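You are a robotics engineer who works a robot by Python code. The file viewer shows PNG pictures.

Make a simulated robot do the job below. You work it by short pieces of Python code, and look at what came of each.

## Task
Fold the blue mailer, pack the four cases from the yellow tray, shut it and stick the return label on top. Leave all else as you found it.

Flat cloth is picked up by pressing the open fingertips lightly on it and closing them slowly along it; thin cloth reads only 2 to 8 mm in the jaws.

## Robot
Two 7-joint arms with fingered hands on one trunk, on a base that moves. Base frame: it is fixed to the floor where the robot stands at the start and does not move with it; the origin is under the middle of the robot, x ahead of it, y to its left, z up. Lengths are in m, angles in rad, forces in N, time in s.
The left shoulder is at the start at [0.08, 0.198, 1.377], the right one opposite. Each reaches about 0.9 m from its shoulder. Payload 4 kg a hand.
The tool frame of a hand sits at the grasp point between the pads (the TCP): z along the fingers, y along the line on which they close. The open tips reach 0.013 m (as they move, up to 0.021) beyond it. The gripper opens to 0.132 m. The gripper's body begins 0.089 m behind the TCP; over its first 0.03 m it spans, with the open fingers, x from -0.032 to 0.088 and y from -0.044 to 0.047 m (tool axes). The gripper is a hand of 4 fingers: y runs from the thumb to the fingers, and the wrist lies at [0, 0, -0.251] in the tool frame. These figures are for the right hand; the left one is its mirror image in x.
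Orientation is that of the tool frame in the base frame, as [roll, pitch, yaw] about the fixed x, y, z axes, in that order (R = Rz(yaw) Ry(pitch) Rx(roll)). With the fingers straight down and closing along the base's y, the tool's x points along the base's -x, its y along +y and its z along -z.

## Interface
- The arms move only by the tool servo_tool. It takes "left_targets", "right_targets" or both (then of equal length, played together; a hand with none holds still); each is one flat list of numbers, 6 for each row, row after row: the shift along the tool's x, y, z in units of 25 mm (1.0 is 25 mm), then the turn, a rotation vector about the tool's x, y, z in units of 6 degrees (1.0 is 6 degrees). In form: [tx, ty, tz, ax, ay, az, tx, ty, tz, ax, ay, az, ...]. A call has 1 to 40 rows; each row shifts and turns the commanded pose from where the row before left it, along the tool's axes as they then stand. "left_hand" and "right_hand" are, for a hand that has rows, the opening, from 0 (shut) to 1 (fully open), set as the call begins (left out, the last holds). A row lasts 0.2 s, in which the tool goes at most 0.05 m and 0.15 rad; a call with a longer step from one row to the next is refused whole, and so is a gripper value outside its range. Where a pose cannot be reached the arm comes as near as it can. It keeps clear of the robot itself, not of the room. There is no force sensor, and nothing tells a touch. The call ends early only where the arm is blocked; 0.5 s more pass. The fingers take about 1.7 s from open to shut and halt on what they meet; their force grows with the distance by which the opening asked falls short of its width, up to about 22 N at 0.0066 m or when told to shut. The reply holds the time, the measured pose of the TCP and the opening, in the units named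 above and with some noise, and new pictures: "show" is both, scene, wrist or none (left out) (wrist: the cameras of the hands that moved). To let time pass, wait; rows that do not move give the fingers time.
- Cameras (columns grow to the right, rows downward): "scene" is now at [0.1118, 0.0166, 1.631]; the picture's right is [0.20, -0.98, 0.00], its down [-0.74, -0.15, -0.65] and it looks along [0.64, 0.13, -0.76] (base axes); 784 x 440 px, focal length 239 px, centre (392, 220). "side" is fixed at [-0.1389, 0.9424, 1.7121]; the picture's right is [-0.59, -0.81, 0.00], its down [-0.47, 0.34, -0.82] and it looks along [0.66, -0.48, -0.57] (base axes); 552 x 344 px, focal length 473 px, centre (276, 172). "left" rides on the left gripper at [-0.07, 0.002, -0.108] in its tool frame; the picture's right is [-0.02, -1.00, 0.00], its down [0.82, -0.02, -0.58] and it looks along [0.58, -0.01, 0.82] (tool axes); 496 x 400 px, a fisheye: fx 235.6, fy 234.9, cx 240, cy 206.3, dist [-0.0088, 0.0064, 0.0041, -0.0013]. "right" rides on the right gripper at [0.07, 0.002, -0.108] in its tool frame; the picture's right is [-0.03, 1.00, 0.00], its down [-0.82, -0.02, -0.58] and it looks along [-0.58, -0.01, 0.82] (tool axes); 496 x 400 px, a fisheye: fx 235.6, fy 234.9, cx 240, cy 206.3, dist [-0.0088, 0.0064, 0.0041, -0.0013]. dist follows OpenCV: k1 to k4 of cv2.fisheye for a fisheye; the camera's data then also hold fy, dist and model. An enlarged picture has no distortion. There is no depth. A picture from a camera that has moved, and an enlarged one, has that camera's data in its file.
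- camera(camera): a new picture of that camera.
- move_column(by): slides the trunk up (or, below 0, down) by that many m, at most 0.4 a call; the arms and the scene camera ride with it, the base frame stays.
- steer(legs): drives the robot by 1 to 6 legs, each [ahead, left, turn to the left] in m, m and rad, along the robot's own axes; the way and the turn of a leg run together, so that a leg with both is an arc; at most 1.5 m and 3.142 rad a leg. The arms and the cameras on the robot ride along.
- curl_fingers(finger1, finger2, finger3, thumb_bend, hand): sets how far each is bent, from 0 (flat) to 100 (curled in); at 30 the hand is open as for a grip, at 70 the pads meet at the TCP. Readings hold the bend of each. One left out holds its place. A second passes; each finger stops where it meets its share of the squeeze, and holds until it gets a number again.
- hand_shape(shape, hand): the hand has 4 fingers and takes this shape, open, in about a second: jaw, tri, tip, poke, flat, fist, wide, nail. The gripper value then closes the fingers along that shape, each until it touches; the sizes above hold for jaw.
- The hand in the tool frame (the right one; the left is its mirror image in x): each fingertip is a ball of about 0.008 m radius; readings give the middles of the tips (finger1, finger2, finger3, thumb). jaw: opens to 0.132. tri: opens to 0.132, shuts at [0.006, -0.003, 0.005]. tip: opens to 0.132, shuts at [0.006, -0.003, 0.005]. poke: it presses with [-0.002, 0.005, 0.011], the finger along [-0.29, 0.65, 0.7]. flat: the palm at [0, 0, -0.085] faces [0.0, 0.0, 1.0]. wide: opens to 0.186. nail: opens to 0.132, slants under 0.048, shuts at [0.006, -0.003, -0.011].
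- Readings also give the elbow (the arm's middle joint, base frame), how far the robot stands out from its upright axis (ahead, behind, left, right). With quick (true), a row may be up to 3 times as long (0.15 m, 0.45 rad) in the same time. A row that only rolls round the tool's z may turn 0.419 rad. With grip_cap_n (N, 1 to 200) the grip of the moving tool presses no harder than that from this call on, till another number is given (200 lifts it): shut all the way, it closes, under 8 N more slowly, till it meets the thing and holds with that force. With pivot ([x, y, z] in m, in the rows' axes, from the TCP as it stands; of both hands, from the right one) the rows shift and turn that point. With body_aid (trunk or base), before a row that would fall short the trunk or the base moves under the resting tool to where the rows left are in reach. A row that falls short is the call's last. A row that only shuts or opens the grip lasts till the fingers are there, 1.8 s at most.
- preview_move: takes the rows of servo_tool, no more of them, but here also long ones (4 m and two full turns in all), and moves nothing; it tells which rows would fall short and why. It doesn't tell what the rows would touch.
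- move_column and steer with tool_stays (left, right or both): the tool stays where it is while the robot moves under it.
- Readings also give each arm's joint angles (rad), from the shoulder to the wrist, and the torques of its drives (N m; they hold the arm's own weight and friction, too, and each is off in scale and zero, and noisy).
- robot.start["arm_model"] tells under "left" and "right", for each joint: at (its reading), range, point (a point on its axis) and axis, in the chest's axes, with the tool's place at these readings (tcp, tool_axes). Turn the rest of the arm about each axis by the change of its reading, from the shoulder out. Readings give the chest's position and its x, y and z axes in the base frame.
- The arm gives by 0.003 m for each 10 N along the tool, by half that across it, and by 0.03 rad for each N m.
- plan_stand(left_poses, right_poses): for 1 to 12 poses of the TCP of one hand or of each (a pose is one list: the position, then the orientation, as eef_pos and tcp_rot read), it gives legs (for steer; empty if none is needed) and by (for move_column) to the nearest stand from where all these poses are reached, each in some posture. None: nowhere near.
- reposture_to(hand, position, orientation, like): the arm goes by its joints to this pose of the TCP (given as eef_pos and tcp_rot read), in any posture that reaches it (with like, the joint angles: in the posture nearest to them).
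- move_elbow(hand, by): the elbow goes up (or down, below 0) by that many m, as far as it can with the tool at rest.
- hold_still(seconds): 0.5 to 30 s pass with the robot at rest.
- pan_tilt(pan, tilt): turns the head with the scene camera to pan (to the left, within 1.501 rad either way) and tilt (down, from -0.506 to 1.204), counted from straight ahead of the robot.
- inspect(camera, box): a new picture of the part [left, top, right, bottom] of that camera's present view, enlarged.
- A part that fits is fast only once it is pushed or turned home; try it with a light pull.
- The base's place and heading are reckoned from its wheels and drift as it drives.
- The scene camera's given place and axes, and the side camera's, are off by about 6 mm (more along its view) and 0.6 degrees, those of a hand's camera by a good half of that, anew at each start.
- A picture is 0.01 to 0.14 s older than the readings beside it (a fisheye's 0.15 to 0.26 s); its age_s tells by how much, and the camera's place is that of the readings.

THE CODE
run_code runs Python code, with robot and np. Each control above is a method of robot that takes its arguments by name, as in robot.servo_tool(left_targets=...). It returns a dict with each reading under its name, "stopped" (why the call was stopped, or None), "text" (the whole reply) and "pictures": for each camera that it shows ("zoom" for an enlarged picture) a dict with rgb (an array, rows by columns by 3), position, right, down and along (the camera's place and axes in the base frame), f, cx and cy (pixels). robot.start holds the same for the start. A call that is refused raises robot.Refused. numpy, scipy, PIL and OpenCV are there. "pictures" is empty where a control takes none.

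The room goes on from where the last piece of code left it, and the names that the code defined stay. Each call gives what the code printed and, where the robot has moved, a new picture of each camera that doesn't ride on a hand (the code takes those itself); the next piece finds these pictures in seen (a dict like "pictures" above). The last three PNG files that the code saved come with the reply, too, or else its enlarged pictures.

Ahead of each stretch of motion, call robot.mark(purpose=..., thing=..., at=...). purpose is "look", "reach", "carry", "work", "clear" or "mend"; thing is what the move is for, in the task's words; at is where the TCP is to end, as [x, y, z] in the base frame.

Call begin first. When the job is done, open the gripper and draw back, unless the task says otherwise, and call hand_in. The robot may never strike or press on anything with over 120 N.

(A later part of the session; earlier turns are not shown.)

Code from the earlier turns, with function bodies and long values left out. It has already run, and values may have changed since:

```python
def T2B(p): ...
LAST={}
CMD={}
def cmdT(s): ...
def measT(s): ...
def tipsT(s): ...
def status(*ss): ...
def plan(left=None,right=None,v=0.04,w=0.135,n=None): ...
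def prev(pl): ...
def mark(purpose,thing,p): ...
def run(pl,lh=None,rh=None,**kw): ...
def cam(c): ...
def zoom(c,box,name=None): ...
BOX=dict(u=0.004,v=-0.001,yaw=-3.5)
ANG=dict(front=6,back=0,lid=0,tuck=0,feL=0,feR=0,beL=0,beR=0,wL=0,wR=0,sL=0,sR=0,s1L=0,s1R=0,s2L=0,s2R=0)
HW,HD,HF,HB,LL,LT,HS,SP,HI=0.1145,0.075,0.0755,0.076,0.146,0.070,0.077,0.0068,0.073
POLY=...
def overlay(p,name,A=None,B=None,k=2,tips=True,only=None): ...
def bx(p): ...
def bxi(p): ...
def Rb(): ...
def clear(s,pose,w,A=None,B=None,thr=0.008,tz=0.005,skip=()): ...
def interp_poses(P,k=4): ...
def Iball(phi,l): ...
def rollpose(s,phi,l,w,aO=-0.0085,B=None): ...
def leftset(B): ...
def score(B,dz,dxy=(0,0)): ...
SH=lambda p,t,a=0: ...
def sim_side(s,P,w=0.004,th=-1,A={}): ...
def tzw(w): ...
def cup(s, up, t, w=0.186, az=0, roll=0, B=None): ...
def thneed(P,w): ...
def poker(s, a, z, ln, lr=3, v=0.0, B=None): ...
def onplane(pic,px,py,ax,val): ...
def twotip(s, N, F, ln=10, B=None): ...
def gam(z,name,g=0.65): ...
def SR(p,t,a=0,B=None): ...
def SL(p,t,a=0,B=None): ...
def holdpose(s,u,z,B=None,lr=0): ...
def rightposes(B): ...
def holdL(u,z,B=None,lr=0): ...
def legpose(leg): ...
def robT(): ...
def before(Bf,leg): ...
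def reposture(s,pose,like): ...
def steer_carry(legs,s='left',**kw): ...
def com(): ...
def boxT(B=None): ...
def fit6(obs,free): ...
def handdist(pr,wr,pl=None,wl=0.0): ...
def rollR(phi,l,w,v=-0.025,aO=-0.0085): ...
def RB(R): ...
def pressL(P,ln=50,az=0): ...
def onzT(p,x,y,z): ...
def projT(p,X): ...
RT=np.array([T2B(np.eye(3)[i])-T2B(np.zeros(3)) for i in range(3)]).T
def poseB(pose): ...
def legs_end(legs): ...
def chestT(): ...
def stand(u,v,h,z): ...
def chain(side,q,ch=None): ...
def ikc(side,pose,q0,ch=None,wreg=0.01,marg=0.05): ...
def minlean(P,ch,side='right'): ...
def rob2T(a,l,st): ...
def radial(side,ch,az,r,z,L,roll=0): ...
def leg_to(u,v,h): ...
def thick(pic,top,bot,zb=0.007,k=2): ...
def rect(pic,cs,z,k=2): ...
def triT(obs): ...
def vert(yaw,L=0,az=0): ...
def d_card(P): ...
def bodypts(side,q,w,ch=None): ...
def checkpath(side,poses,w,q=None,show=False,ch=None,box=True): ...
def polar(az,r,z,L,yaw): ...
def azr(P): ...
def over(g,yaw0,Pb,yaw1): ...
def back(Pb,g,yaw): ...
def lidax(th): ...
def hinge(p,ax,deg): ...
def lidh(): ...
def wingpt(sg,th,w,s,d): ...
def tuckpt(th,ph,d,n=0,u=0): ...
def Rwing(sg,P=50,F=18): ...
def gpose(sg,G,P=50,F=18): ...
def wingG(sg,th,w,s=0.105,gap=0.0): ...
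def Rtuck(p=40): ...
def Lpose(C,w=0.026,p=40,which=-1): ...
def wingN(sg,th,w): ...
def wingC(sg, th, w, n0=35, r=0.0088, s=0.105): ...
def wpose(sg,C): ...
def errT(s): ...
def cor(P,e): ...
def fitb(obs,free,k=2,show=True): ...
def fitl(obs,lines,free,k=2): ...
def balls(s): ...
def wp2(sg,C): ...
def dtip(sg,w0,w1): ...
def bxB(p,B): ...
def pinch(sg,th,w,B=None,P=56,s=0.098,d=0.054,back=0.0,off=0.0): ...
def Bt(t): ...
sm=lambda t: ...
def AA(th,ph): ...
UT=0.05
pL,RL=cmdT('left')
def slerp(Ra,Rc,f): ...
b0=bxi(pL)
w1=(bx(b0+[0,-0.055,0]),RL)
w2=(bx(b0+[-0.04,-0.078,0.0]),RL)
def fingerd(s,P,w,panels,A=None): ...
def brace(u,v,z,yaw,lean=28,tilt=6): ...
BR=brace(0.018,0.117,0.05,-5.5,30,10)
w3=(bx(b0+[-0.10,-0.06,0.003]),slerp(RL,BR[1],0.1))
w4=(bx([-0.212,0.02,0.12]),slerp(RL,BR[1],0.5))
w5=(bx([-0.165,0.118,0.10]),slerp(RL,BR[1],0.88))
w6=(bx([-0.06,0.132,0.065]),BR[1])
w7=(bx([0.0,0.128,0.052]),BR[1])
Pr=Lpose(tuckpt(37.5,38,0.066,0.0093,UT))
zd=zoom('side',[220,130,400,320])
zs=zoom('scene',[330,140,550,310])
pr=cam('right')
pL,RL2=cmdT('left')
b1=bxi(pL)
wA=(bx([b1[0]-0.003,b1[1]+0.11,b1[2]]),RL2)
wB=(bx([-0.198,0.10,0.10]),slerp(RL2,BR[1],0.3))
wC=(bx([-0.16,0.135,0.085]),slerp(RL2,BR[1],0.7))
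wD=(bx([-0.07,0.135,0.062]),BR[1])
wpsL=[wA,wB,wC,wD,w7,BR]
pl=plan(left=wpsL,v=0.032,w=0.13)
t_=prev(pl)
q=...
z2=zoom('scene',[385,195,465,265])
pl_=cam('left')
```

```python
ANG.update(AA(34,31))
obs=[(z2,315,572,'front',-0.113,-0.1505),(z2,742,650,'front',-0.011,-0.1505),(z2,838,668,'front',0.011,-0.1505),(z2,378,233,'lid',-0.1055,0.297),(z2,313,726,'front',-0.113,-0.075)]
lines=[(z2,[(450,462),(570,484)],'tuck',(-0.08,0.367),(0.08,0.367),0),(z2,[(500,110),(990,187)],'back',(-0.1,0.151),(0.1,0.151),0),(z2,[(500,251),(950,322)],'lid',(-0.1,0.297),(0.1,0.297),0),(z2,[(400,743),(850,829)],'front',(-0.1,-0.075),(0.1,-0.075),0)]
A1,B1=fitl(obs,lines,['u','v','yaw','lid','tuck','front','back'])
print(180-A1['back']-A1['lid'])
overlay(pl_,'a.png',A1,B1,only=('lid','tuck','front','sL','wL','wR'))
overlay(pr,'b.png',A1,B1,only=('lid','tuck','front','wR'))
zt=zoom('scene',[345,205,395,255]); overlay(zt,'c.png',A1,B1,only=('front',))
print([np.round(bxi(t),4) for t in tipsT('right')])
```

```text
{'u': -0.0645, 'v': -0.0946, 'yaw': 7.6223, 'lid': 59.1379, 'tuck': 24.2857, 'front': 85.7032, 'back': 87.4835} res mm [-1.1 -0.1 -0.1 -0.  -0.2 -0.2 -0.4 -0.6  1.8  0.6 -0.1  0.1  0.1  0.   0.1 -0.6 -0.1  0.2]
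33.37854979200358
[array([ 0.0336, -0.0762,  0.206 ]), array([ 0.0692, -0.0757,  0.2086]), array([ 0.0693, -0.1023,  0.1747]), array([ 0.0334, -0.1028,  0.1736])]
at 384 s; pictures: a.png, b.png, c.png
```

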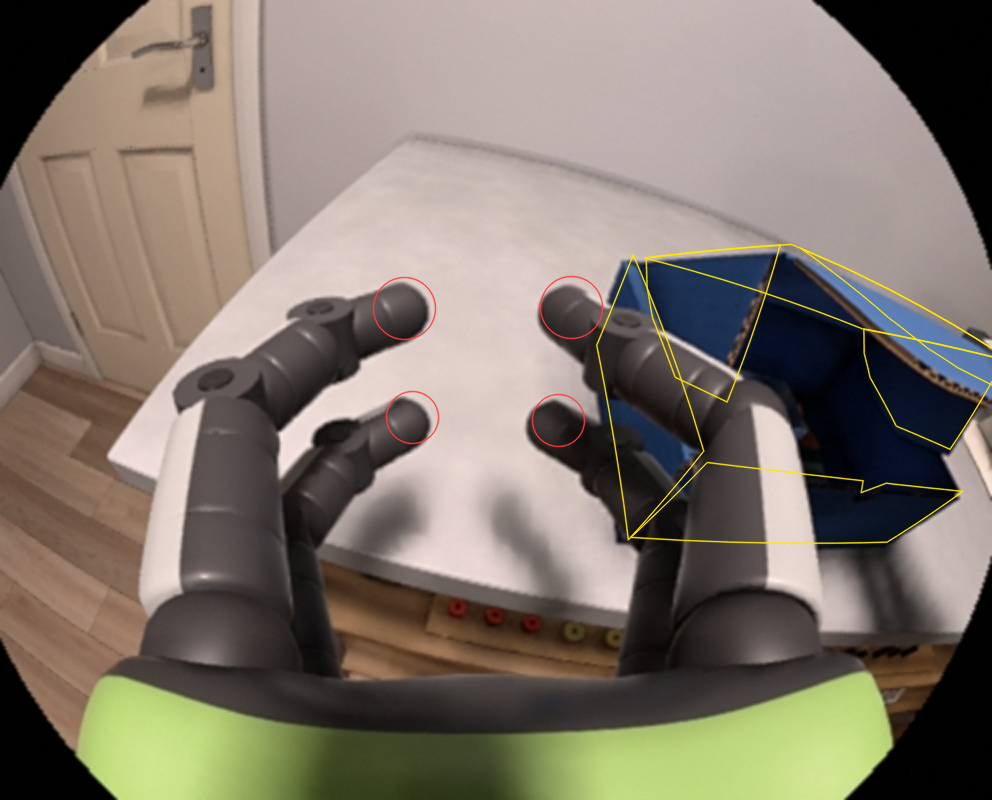

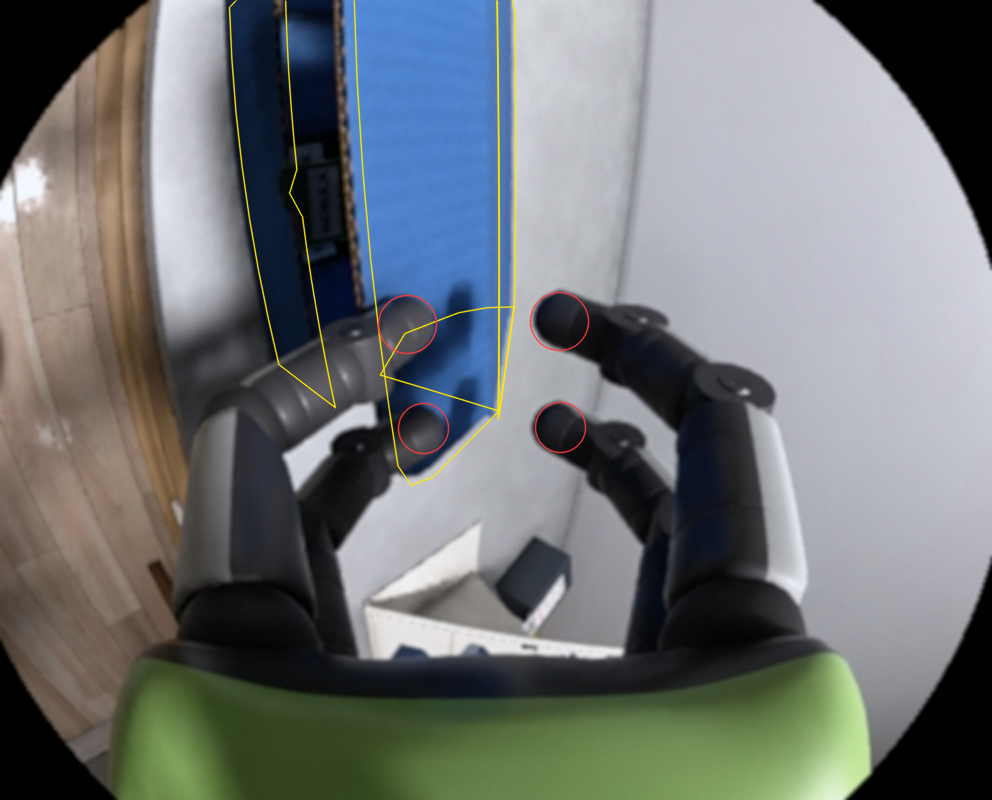

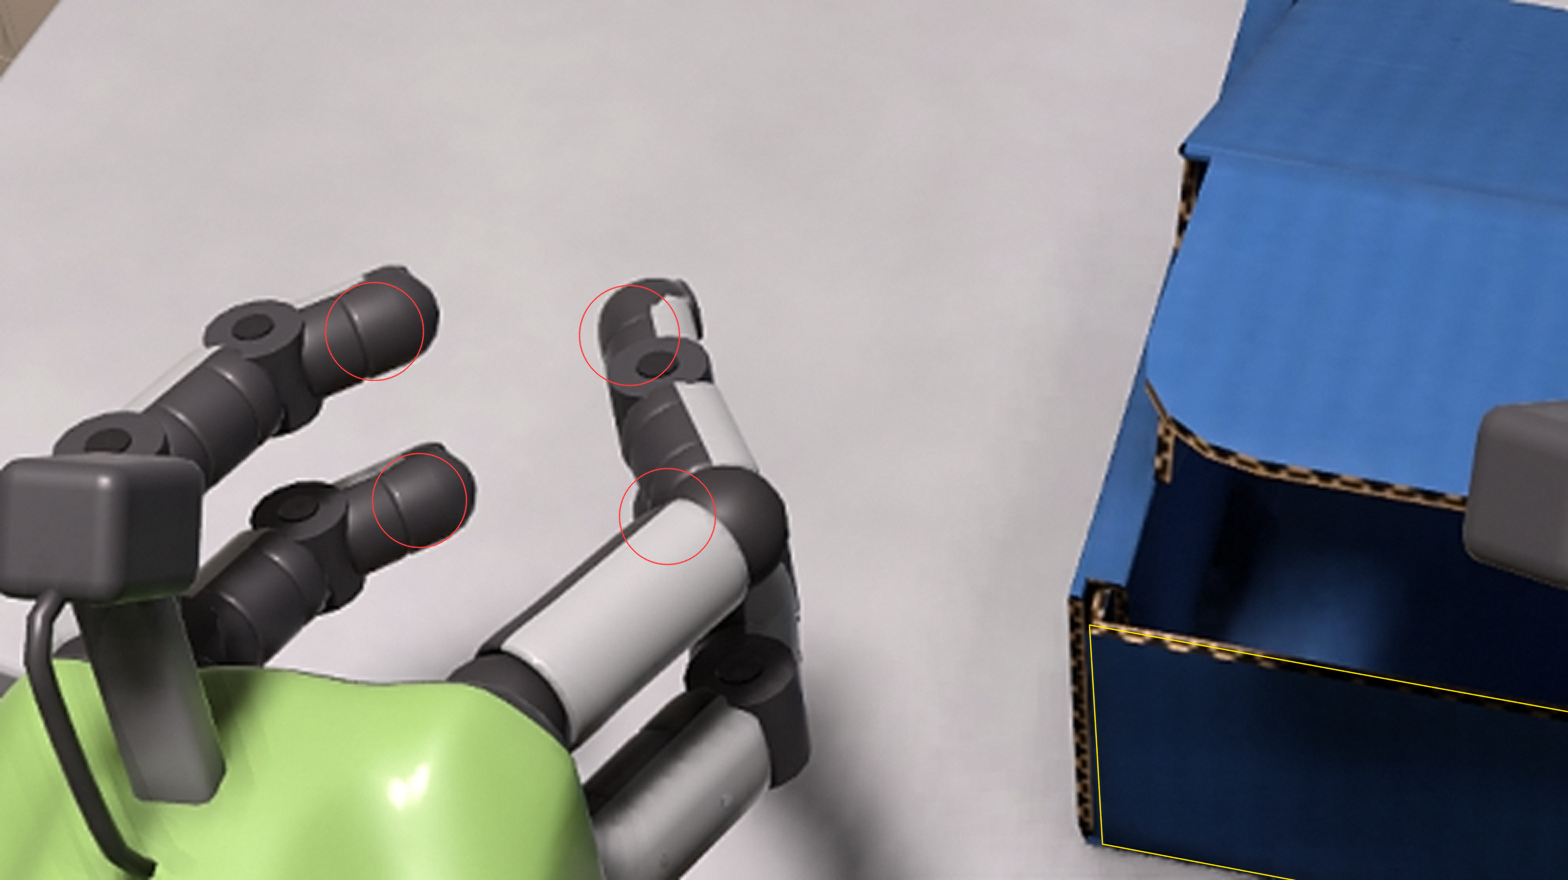

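```python
BOX.update(u=-0.067,v=-0.097,yaw=7.8); ANG.update(back=86.8,front=86.3); ANG.update(AA(33,25))
BR=brace(0.018,0.1165,0.05,-5.5,30,10)
pL,RL2=cmdT('left'); b1=bxi(pL)
wA=(bx([b1[0]-0.002,b1[1]+0.11,b1[2]]),RL2)
wB=(bx([-0.198,0.095,0.10]),slerp(RL2,BR[1],0.3))
wC=(bx([-0.16,0.13,0.085]),slerp(RL2,BR[1],0.7))
wD=(bx([-0.07,0.132,0.064]),BR[1])
w7=(bx([0.0,0.127,0.052]),BR[1])
wpsL=[wA,wB,wC,wD,w7,BR]
pl=plan(left=wpsL,v=0.03,w=0.13); t_=prev(pl); print(len(pl['left']),t_[:40])
for P in pl['left']:
    c_=clear('left',P,0.028,thr=0.014)
    if c_: print(np.round(bxi(P[0]),3),c_)
assert t_.startswith('every')
mark('reach','back wall of the blue mailer (brace)',BR[0])
r=run(pl); status()
zd=zoom('side',[220,130,400,320]); gam(zd,'b.png')
z2=zoom('scene',[375,180,475,265]); overlay(z2,'a.png',only=('lid','tuck','front'))
pl_=cam('left'); overlay(pl_,'c.png',only=('lid','tuck','back'))
```

```text
18 every row is in reach
left fingertips at
[0.004 0.125 0.052] {'back': ('far+f0', 11), 'lid': ('far+f0', 11)}
[0.018 0.117 0.05 ] {'back': ('far+f0', 3), 'lid': ('far+f0', 3)}
t 388.9 stopped None
left p [-0.0661  0.0228  0.0587] err mm [-1.2  2.   0.7] rot err deg [0.2 0.2 0.3] w 0.0281 wide [62.0, 61.0, 62.0, 61.0]
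  q [-0.152, 0.874, 0.627, 0.047, 0.998, -1.616, 2.075] tq [0.37, 12.24, 11.75, 6.8, 0.89, 0.2, -0.09]
  tips [[-0.0851, 0.0407, 0.0468], [-0.0796, 0.0058, 0.0399], [-0.042, 0.0076, 0.0624], [-0.0471, 0.0435, 0.0679]]
right p [-0.0045 -0.1822  0.2015] err mm [0.2 1.1 0.8] rot err deg [0.1 0.1 0.2] w 0.0259 jaw [62.0, 62.0, 62.0, 62.0]
  q [-0.59, -0.757, 1.48, 1.62, 0.168, -1.895, 1.019] tq [-0.39, 5.65, 9.33, 7.03, -0.21, 0.45, 0.03]
  tips [[-0.0244, -0.1682, 0.2133], [0.0107, -0.1622, 0.2159], [0.0152, -0.1895, 0.1816], [-0.0206, -0.1946, 0.181]]
at 389 s; pictures: scene, side, b.png, a.png, c.png
```

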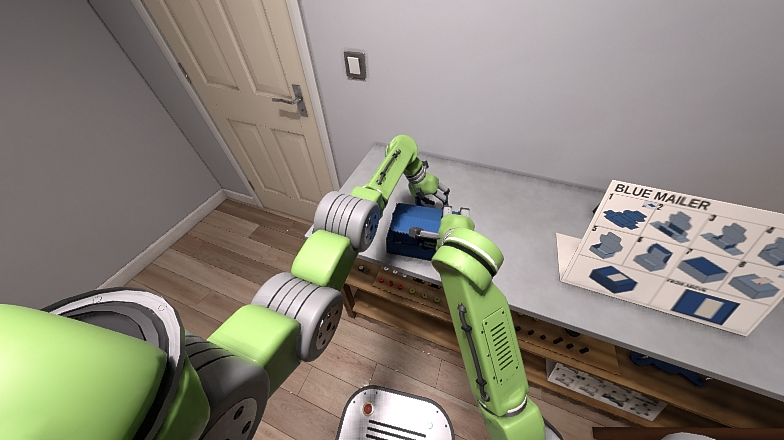

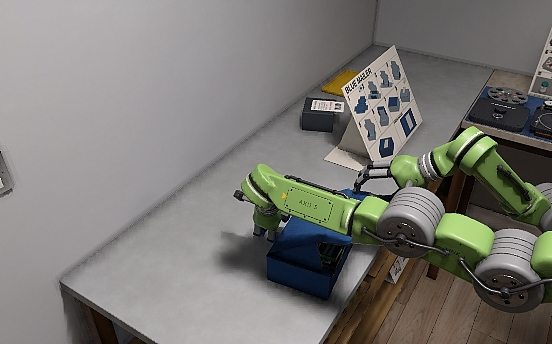

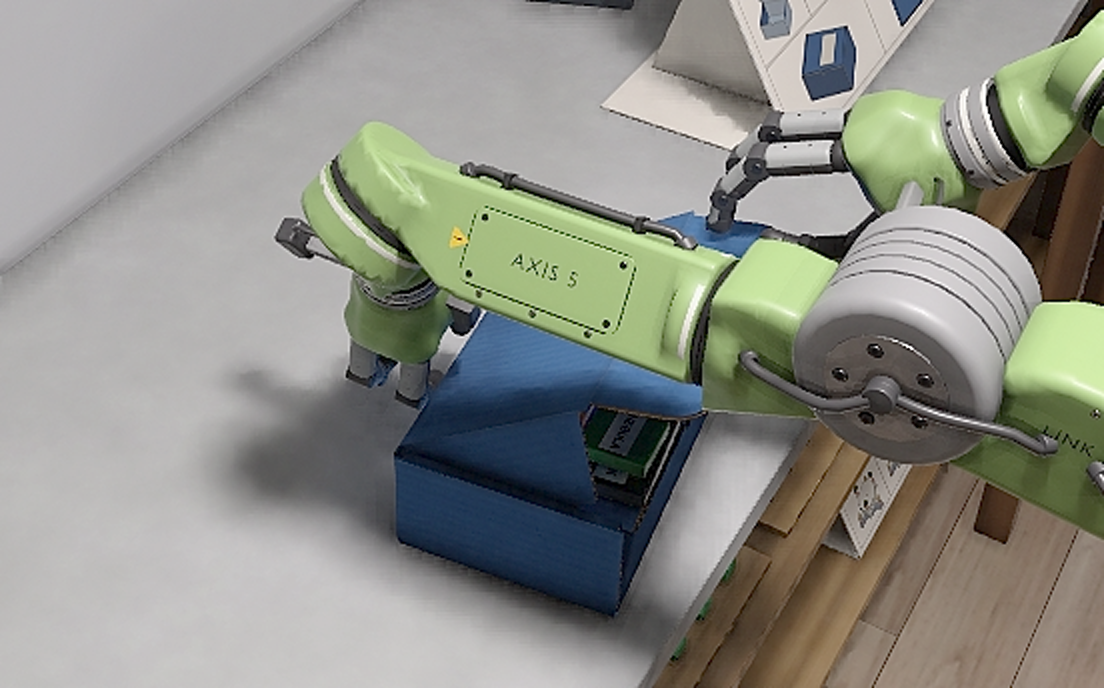

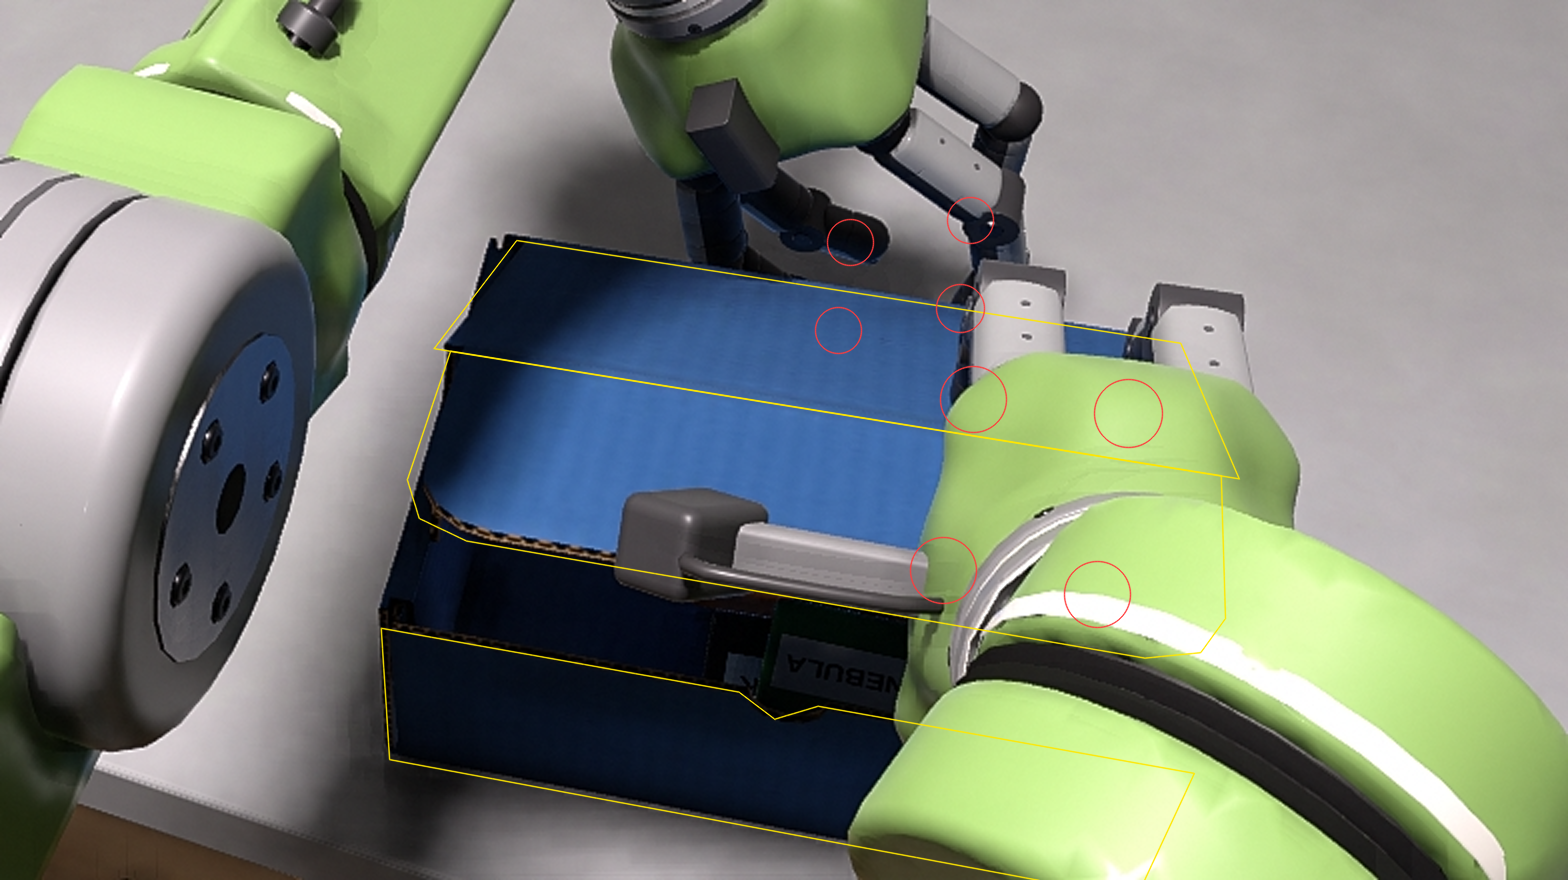

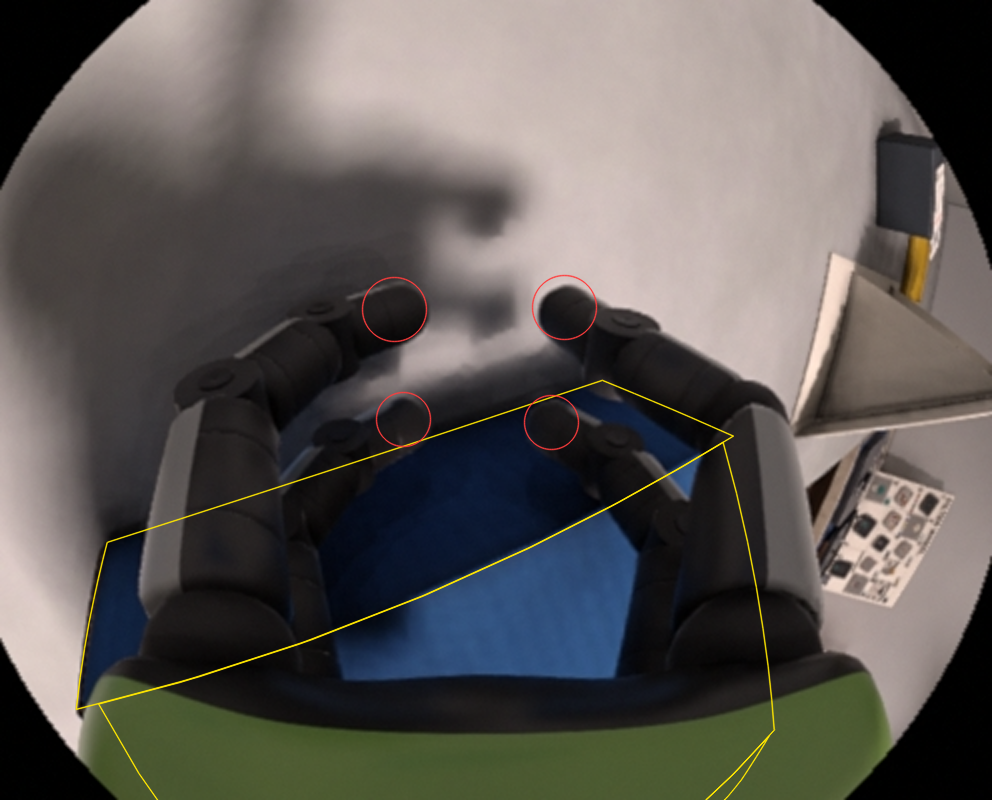

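```python
pr=cam('right'); overlay(pr,'a.png',only=('lid','tuck','front'),k=3)
zr=zoom('right',[120,60,320,250]); gam(zr,'b.png',0.6); overlay(zr,'c.png',only=('lid','tuck','front'))
print([np.round(bxi(t),4) for t in tipsT('right')], np.round(bxi(cmdT('right')[0]),4))
print(fingerd('left',measT('left'),0.028,('back','lid')))
```

```text
[array([ 0.0325, -0.0763,  0.2053]), array([ 0.0681, -0.0752,  0.2079]), array([ 0.0689, -0.1028,  0.1736]), array([ 0.0327, -0.103 ,  0.173 ])] [ 0.05   -0.094   0.1927]
{'far+': (np.float64(4.9), [-0.05, 0.097, 0.072]), 'far-': (np.float64(5.4), [0.044, 0.096, 0.077]), 'cam+': (np.float64(40.4), [-0.053, 0.131, 0.089]), 'cam-': (np.float64(40.8), [0.042, 0.131, 0.09]), 'body': (np.float64(24.3), [-0.063, 0.088, 0.121]), 'block': (np.float64(44.3), [-0.036, 0.064, 0.158]), 'neck': (np.float64(56.3), [-0.058, 0.099, 0.179]), 'camera': (np.float64(100.1), [-0.042, 0.17, 0.146]), 'wrist': (np.float64(99.4), [-0.109, 0.086, 0.265])}
at 389 s; pictures: a.png, b.png, c.png
```

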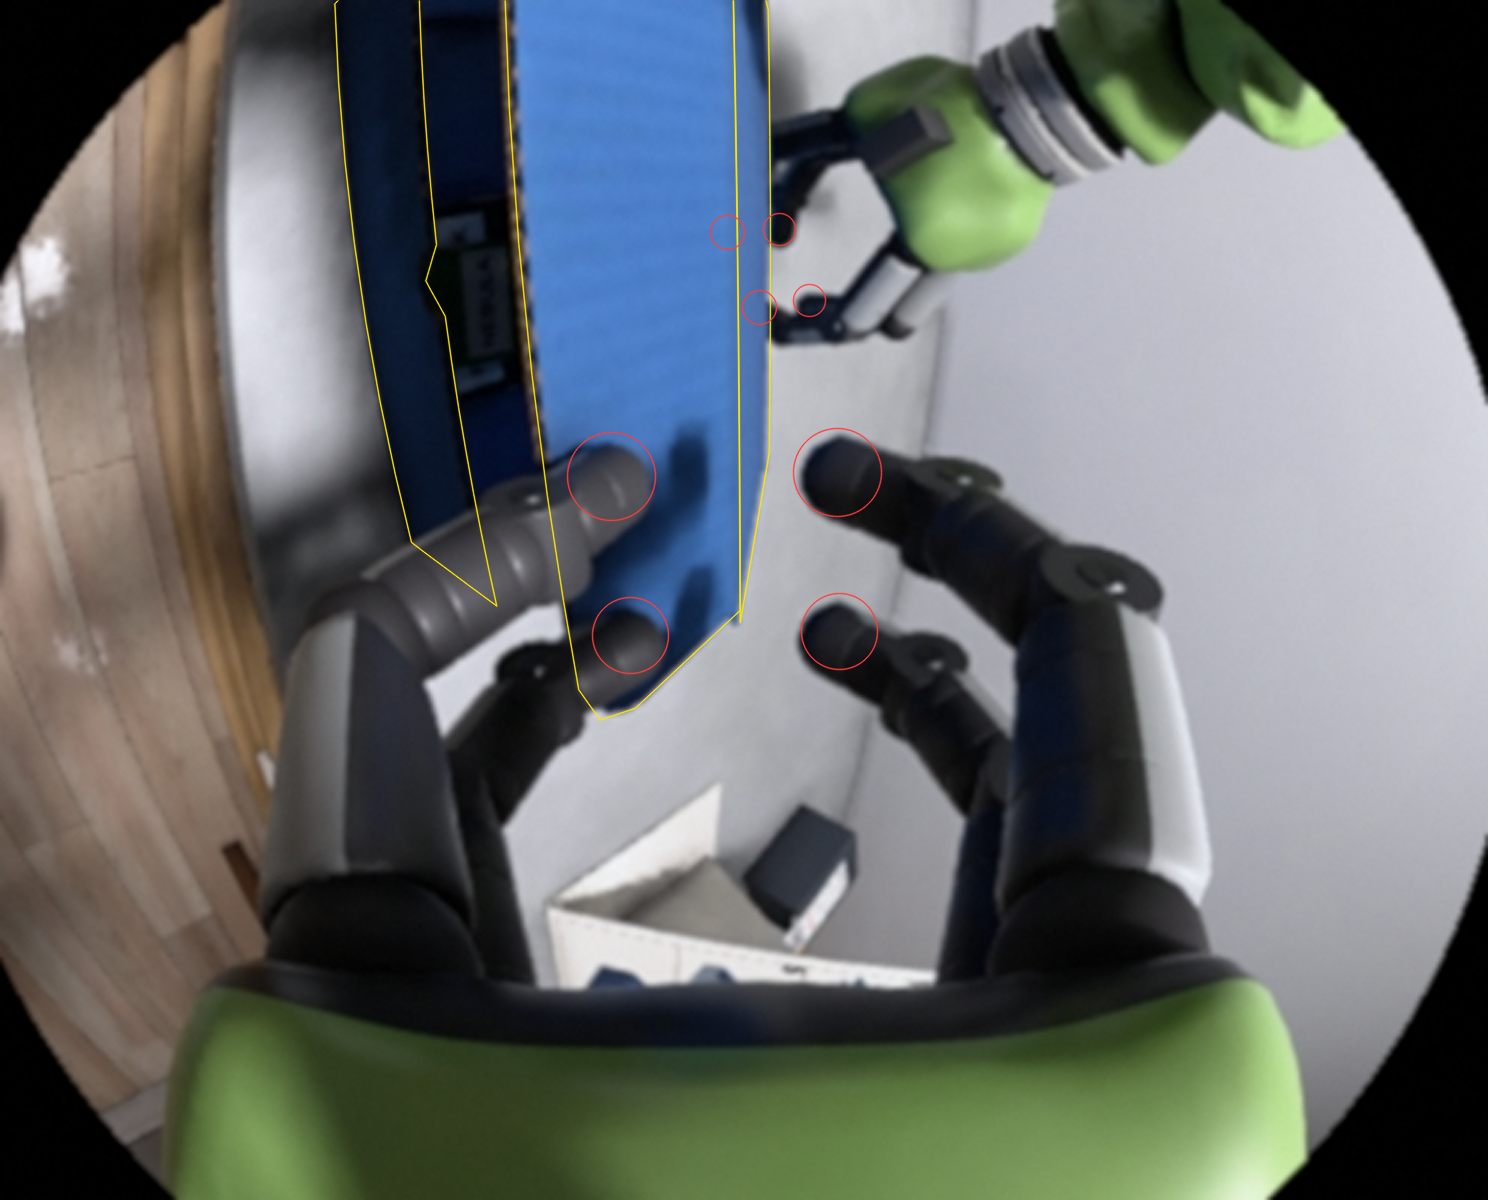

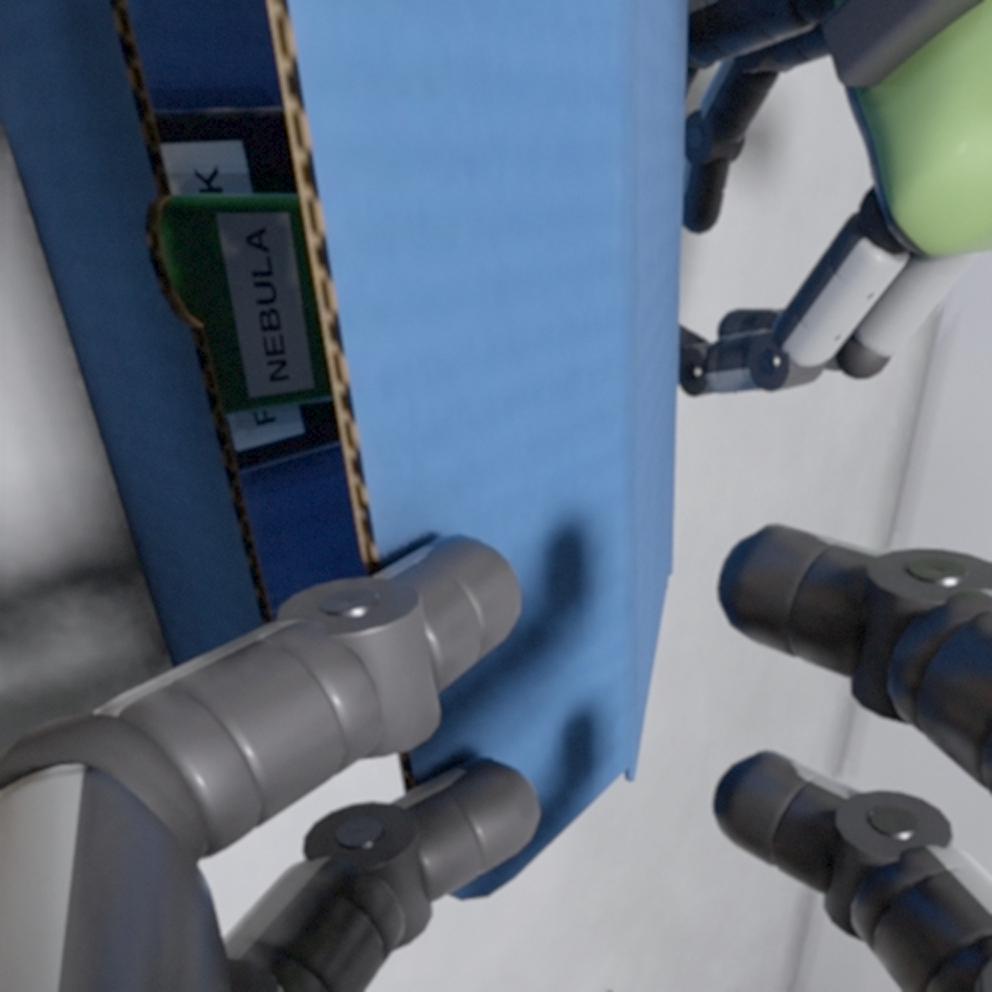

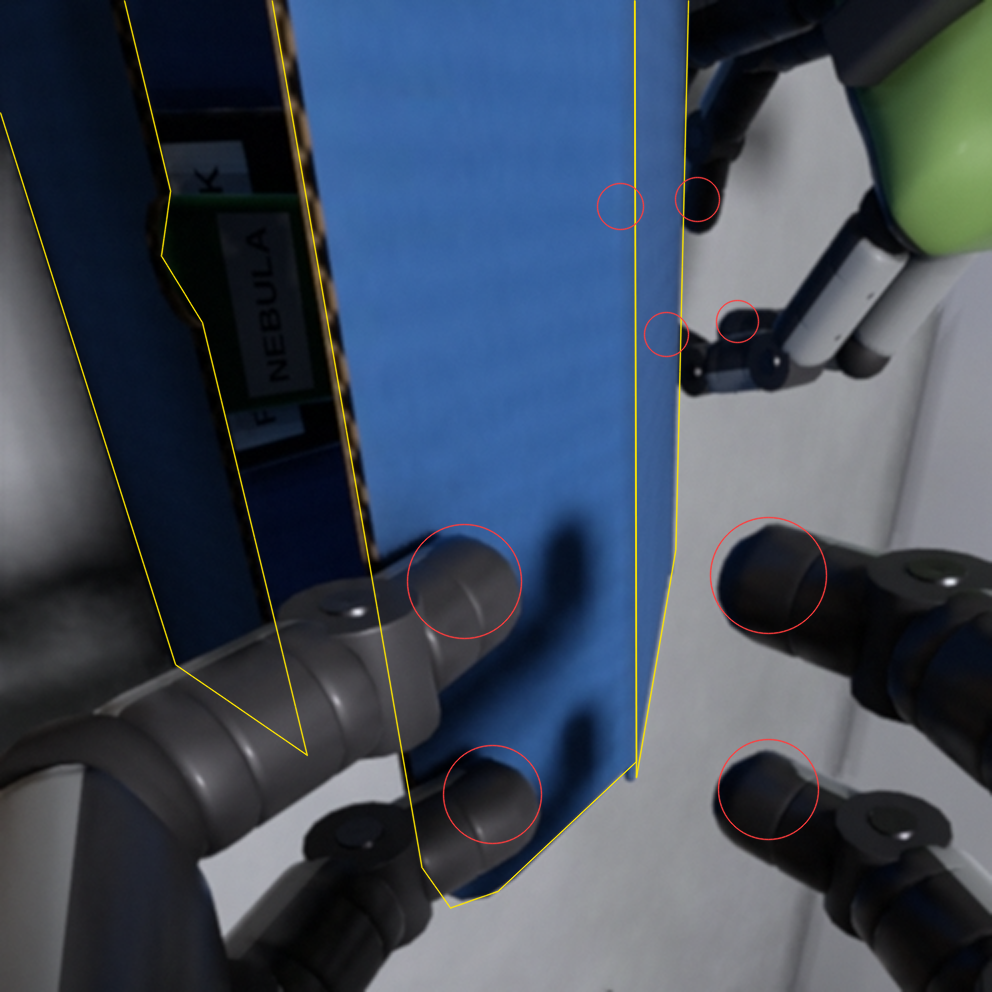

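```python
def edgeL(th,ph,e0=28):
    a=np.radians(e0)
    if ph-th<e0: return tuckpt(th,ph,0.07,0,UT)+0.0093*np.array([0,-np.sin(a),np.cos(a)])
    return tuckpt(th,ph,0.07-0.008*np.radians(ph-th-e0),0.0093,UT)
eR=errT('right'); print(eR)
PA=Lpose(edgeL(33.5,26))
pathB=[Lpose(edgeL(th,ph)+[0,dv,0]) for th,ph,dv in [(34.5,32,0.001),(35,40,0.002),(35.5,50,0.002),(36,61,0.002)]]
for P in [PA]+pathB: print(np.round(bxi(P[0]),4),handdist(P,0.026,None,0.028))
pLc,RLc=cmdT('left'); BR2=(pLc+Rb()@np.array([0,-0.0045,0]),RLc)
mark('work','tuck flap of the blue mailer',pathB[-1][0])
plA=plan(left=[BR2],right=[PA],v=0.007)
CM=dict(CMD); CMD['right']=(T2B(PA[0]),RT@PA[1]); plB=plan(right=pathB,v=0.007); CMD.update(CM)
pl={'right':plA['right']+plB['right'],'left':plA['left']+[BR2]*len(plB['right'])}
t_=prev(pl); print(len(pl['right']),t_[:60]); assert t_.startswith('every')
r=run(pl); status()
ANG.update(AA(36,61))
zd=zoom('side',[220,130,400,320]); gam(zd,'b.png')
z2=zoom('scene',[375,180,475,265]); overlay(z2,'a.png',only=('lid','tuck','front'))
pr=cam('right'); overlay(pr,'c.png',only=('lid','tuck','front'),k=3)
```

```text
[0.0002 0.0011 0.0008]
[ 0.05   -0.1066  0.1931] (150, 'cam+tip', 'block')
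[ 0.05   -0.1047  0.1891] (148, 'cam+tip', 'block')
[ 0.05   -0.1028  0.181 ] (145, 'cam+tip', 'block')
[ 0.05   -0.1001  0.1706] (141, 'cam+tip', 'block')
[ 0.05   -0.095   0.1596] (135, 'cam+tip', 'block')
9 every row is in reach
left fingertips at the last pose, as n
t 391.2 stopped None
left p [-0.0632  0.0181  0.058 ] err mm [1.2 1.7 0. ] rot err deg [-0.   0.2  0.1] w 0.0286 wide [62.0, 62.0, 62.0, 61.0]
  q [-0.152, 0.833, 0.649, 0.106, 1.016, -1.663, 2.115] tq [-0.93, 11.24, 10.89, 5.68, 1.5, -0.44, -0.23]
  tips [[-0.0821, 0.036, 0.046], [-0.0779, -0.0001, 0.04], [-0.0409, 0.0024, 0.0615], [-0.0441, 0.0388, 0.0671]]
right p [-0.0038 -0.1854  0.1681] err mm [ 0.8 -1.1  0.5] rot err deg [-0.3 -0.1  0.5] w 0.0268 jaw [62.0, 62.0, 62.0, 62.0]
  q [-0.6, -0.794, 1.426, 1.627, 0.113, -1.81, 1.026] tq [0.22, 5.9, 9.61, 7.32, -0.48, 1.07, 0.08]
  tips [[-0.0236, -0.171, 0.1797], [0.0116, -0.1655, 0.1824], [0.0159, -0.193, 0.1483], [-0.0195, -0.1974, 0.1469]]
at 391 s; pictures: scene, side, b.png, a.png, c.png
```

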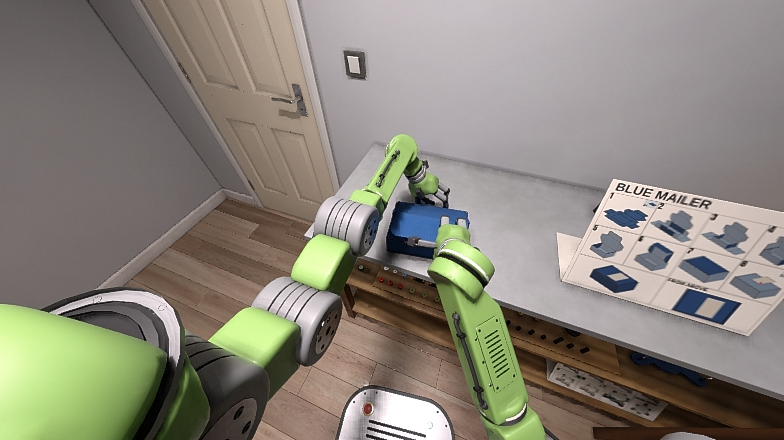

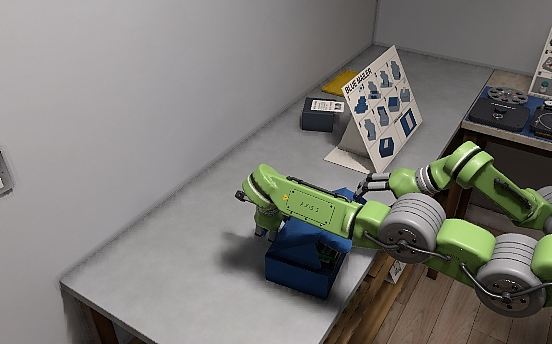

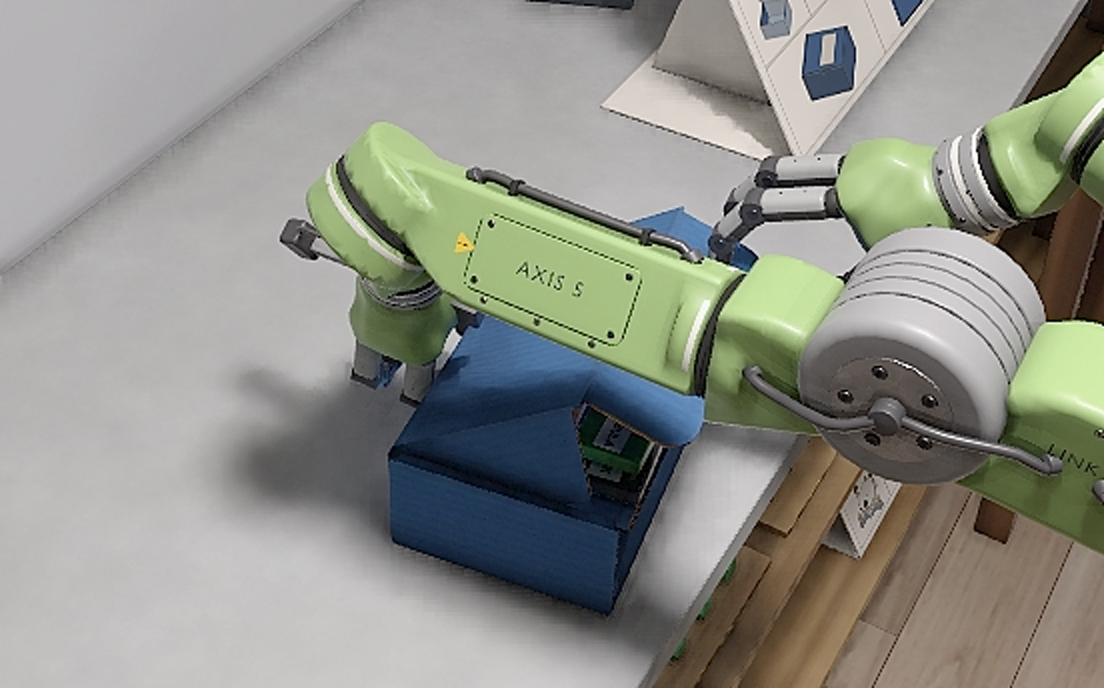

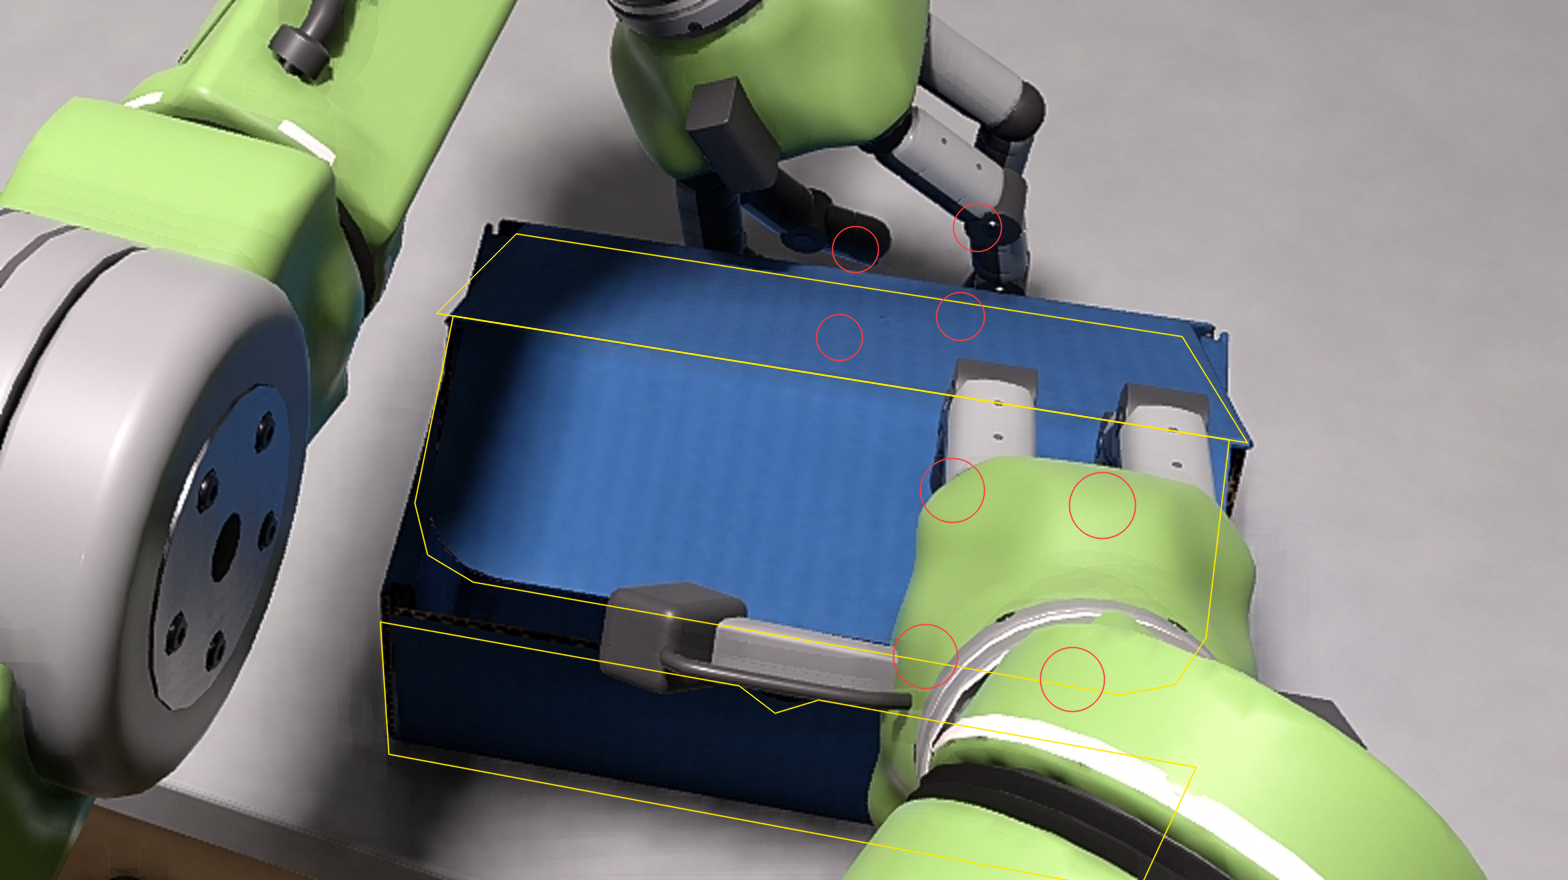

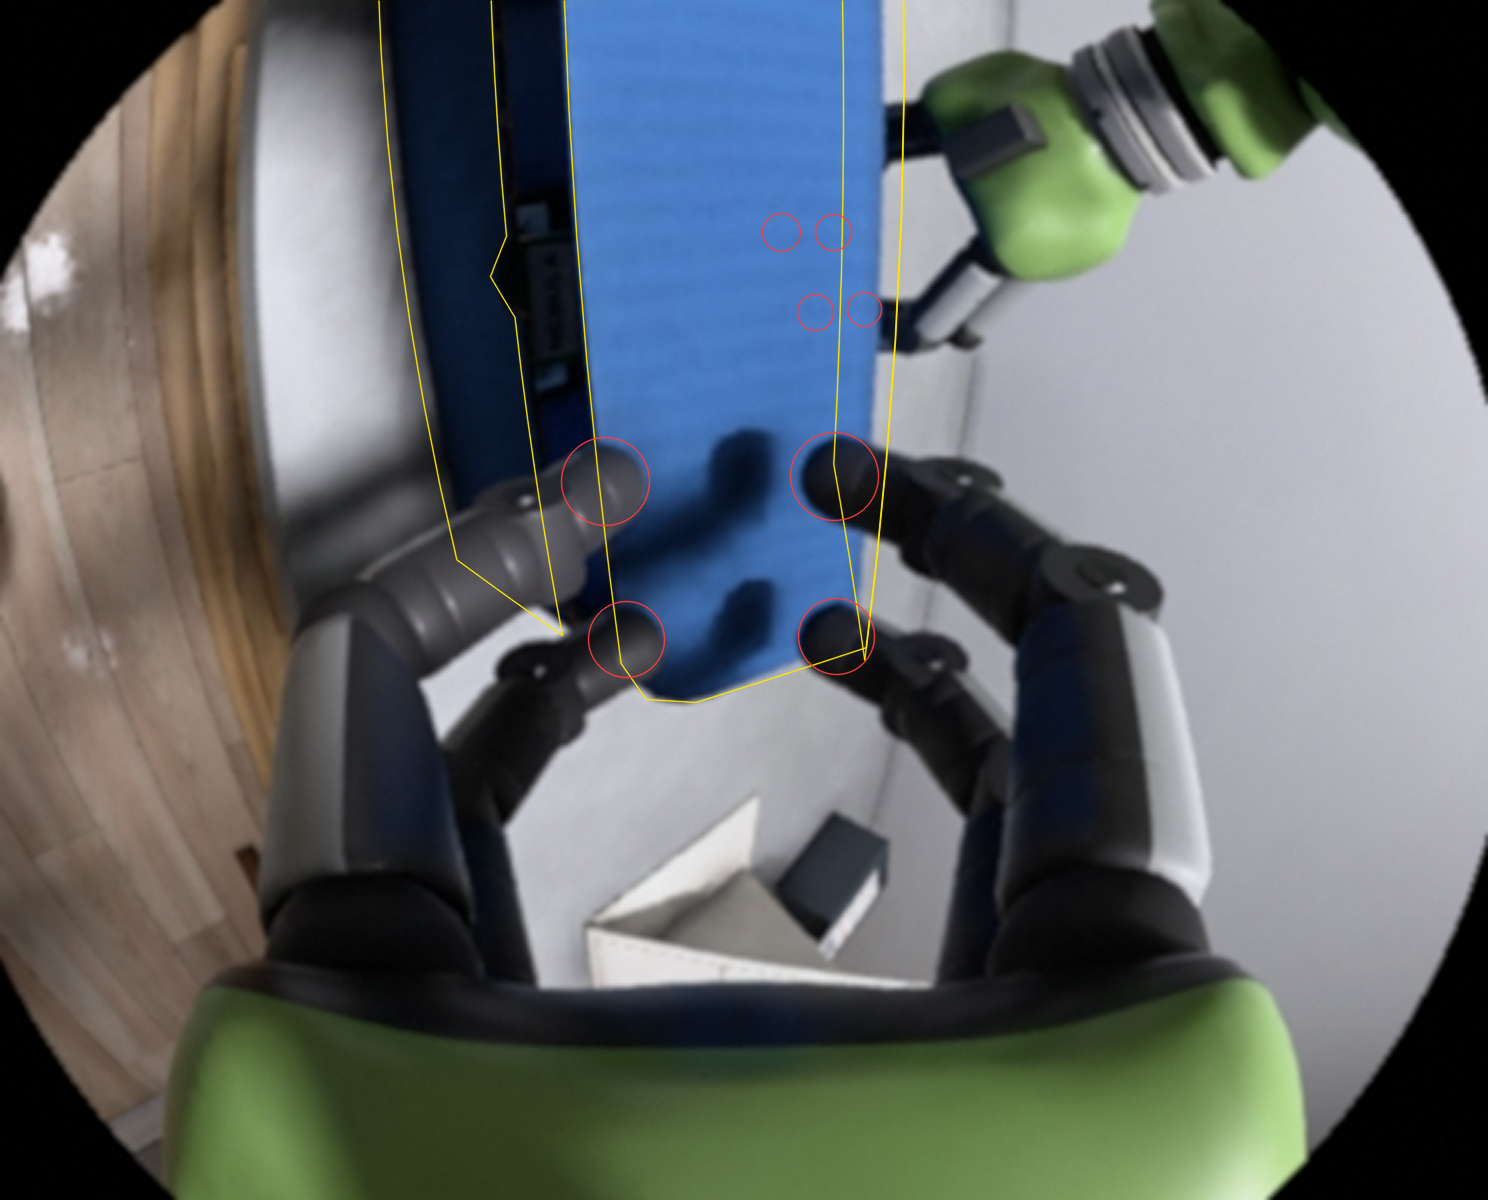

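```python
off=np.array([8,-3])  # scene picture offset against the fingertips at this zoom
def S(x,y): return (x-off[0],y-off[1])
obs=[(z2,*S(446,320),'lid',-0.1055,0.297),(z2,*S(1252,445),'lid',0.1055,0.297),(z2,*S(395,612),'front',-0.113,-0.1505),(z2,*S(500,221),'back',-0.113,0.151),(z2,*S(1214,325),'back',0.113,0.151)]
lines=[(z2,[S(500,580),S(600,597),S(850,637)],'tuck',(-0.08,0.367),(0.08,0.367),0),(z2,[S(450,748),S(860,822)],'front',(-0.1,-0.075),(0.1,-0.075),0),
       (pr,[(563*2/3,0),(572*2/3,200*2/3),(590*2/3,420*2/3)],'tuck',(-0.02,0.367),(0.05,0.367),0),(pr,[(882*2/3,100*2/3),(875*2/3,420*2/3)],'lid',(-0.02,0.297),(0.05,0.297),0.0)]
A1,B1=fitl(obs,lines,['u','v','yaw','lid','tuck','front','back'])
print(180-A1['back']-A1['lid'])
overlay(pr,'c.png',A1,B1,only=('lid','tuck','front'),k=3)
```

```text
{'u': -0.0675, 'v': -0.092, 'yaw': 8.2661, 'lid': 58.7666, 'tuck': 50.528, 'front': 85.2547, 'back': 87.5078} res mm [ 0.   0.6  0.1  0.4 -0.6 -0.2  0.5 -0.4 -0.3 -0.  -0.5 -0.4 -0.9 -0.2  0.2 -0.9  1.   1.6  1.5 -0.6]
33.72567099350406
at 391 s; pictures: c.png
```

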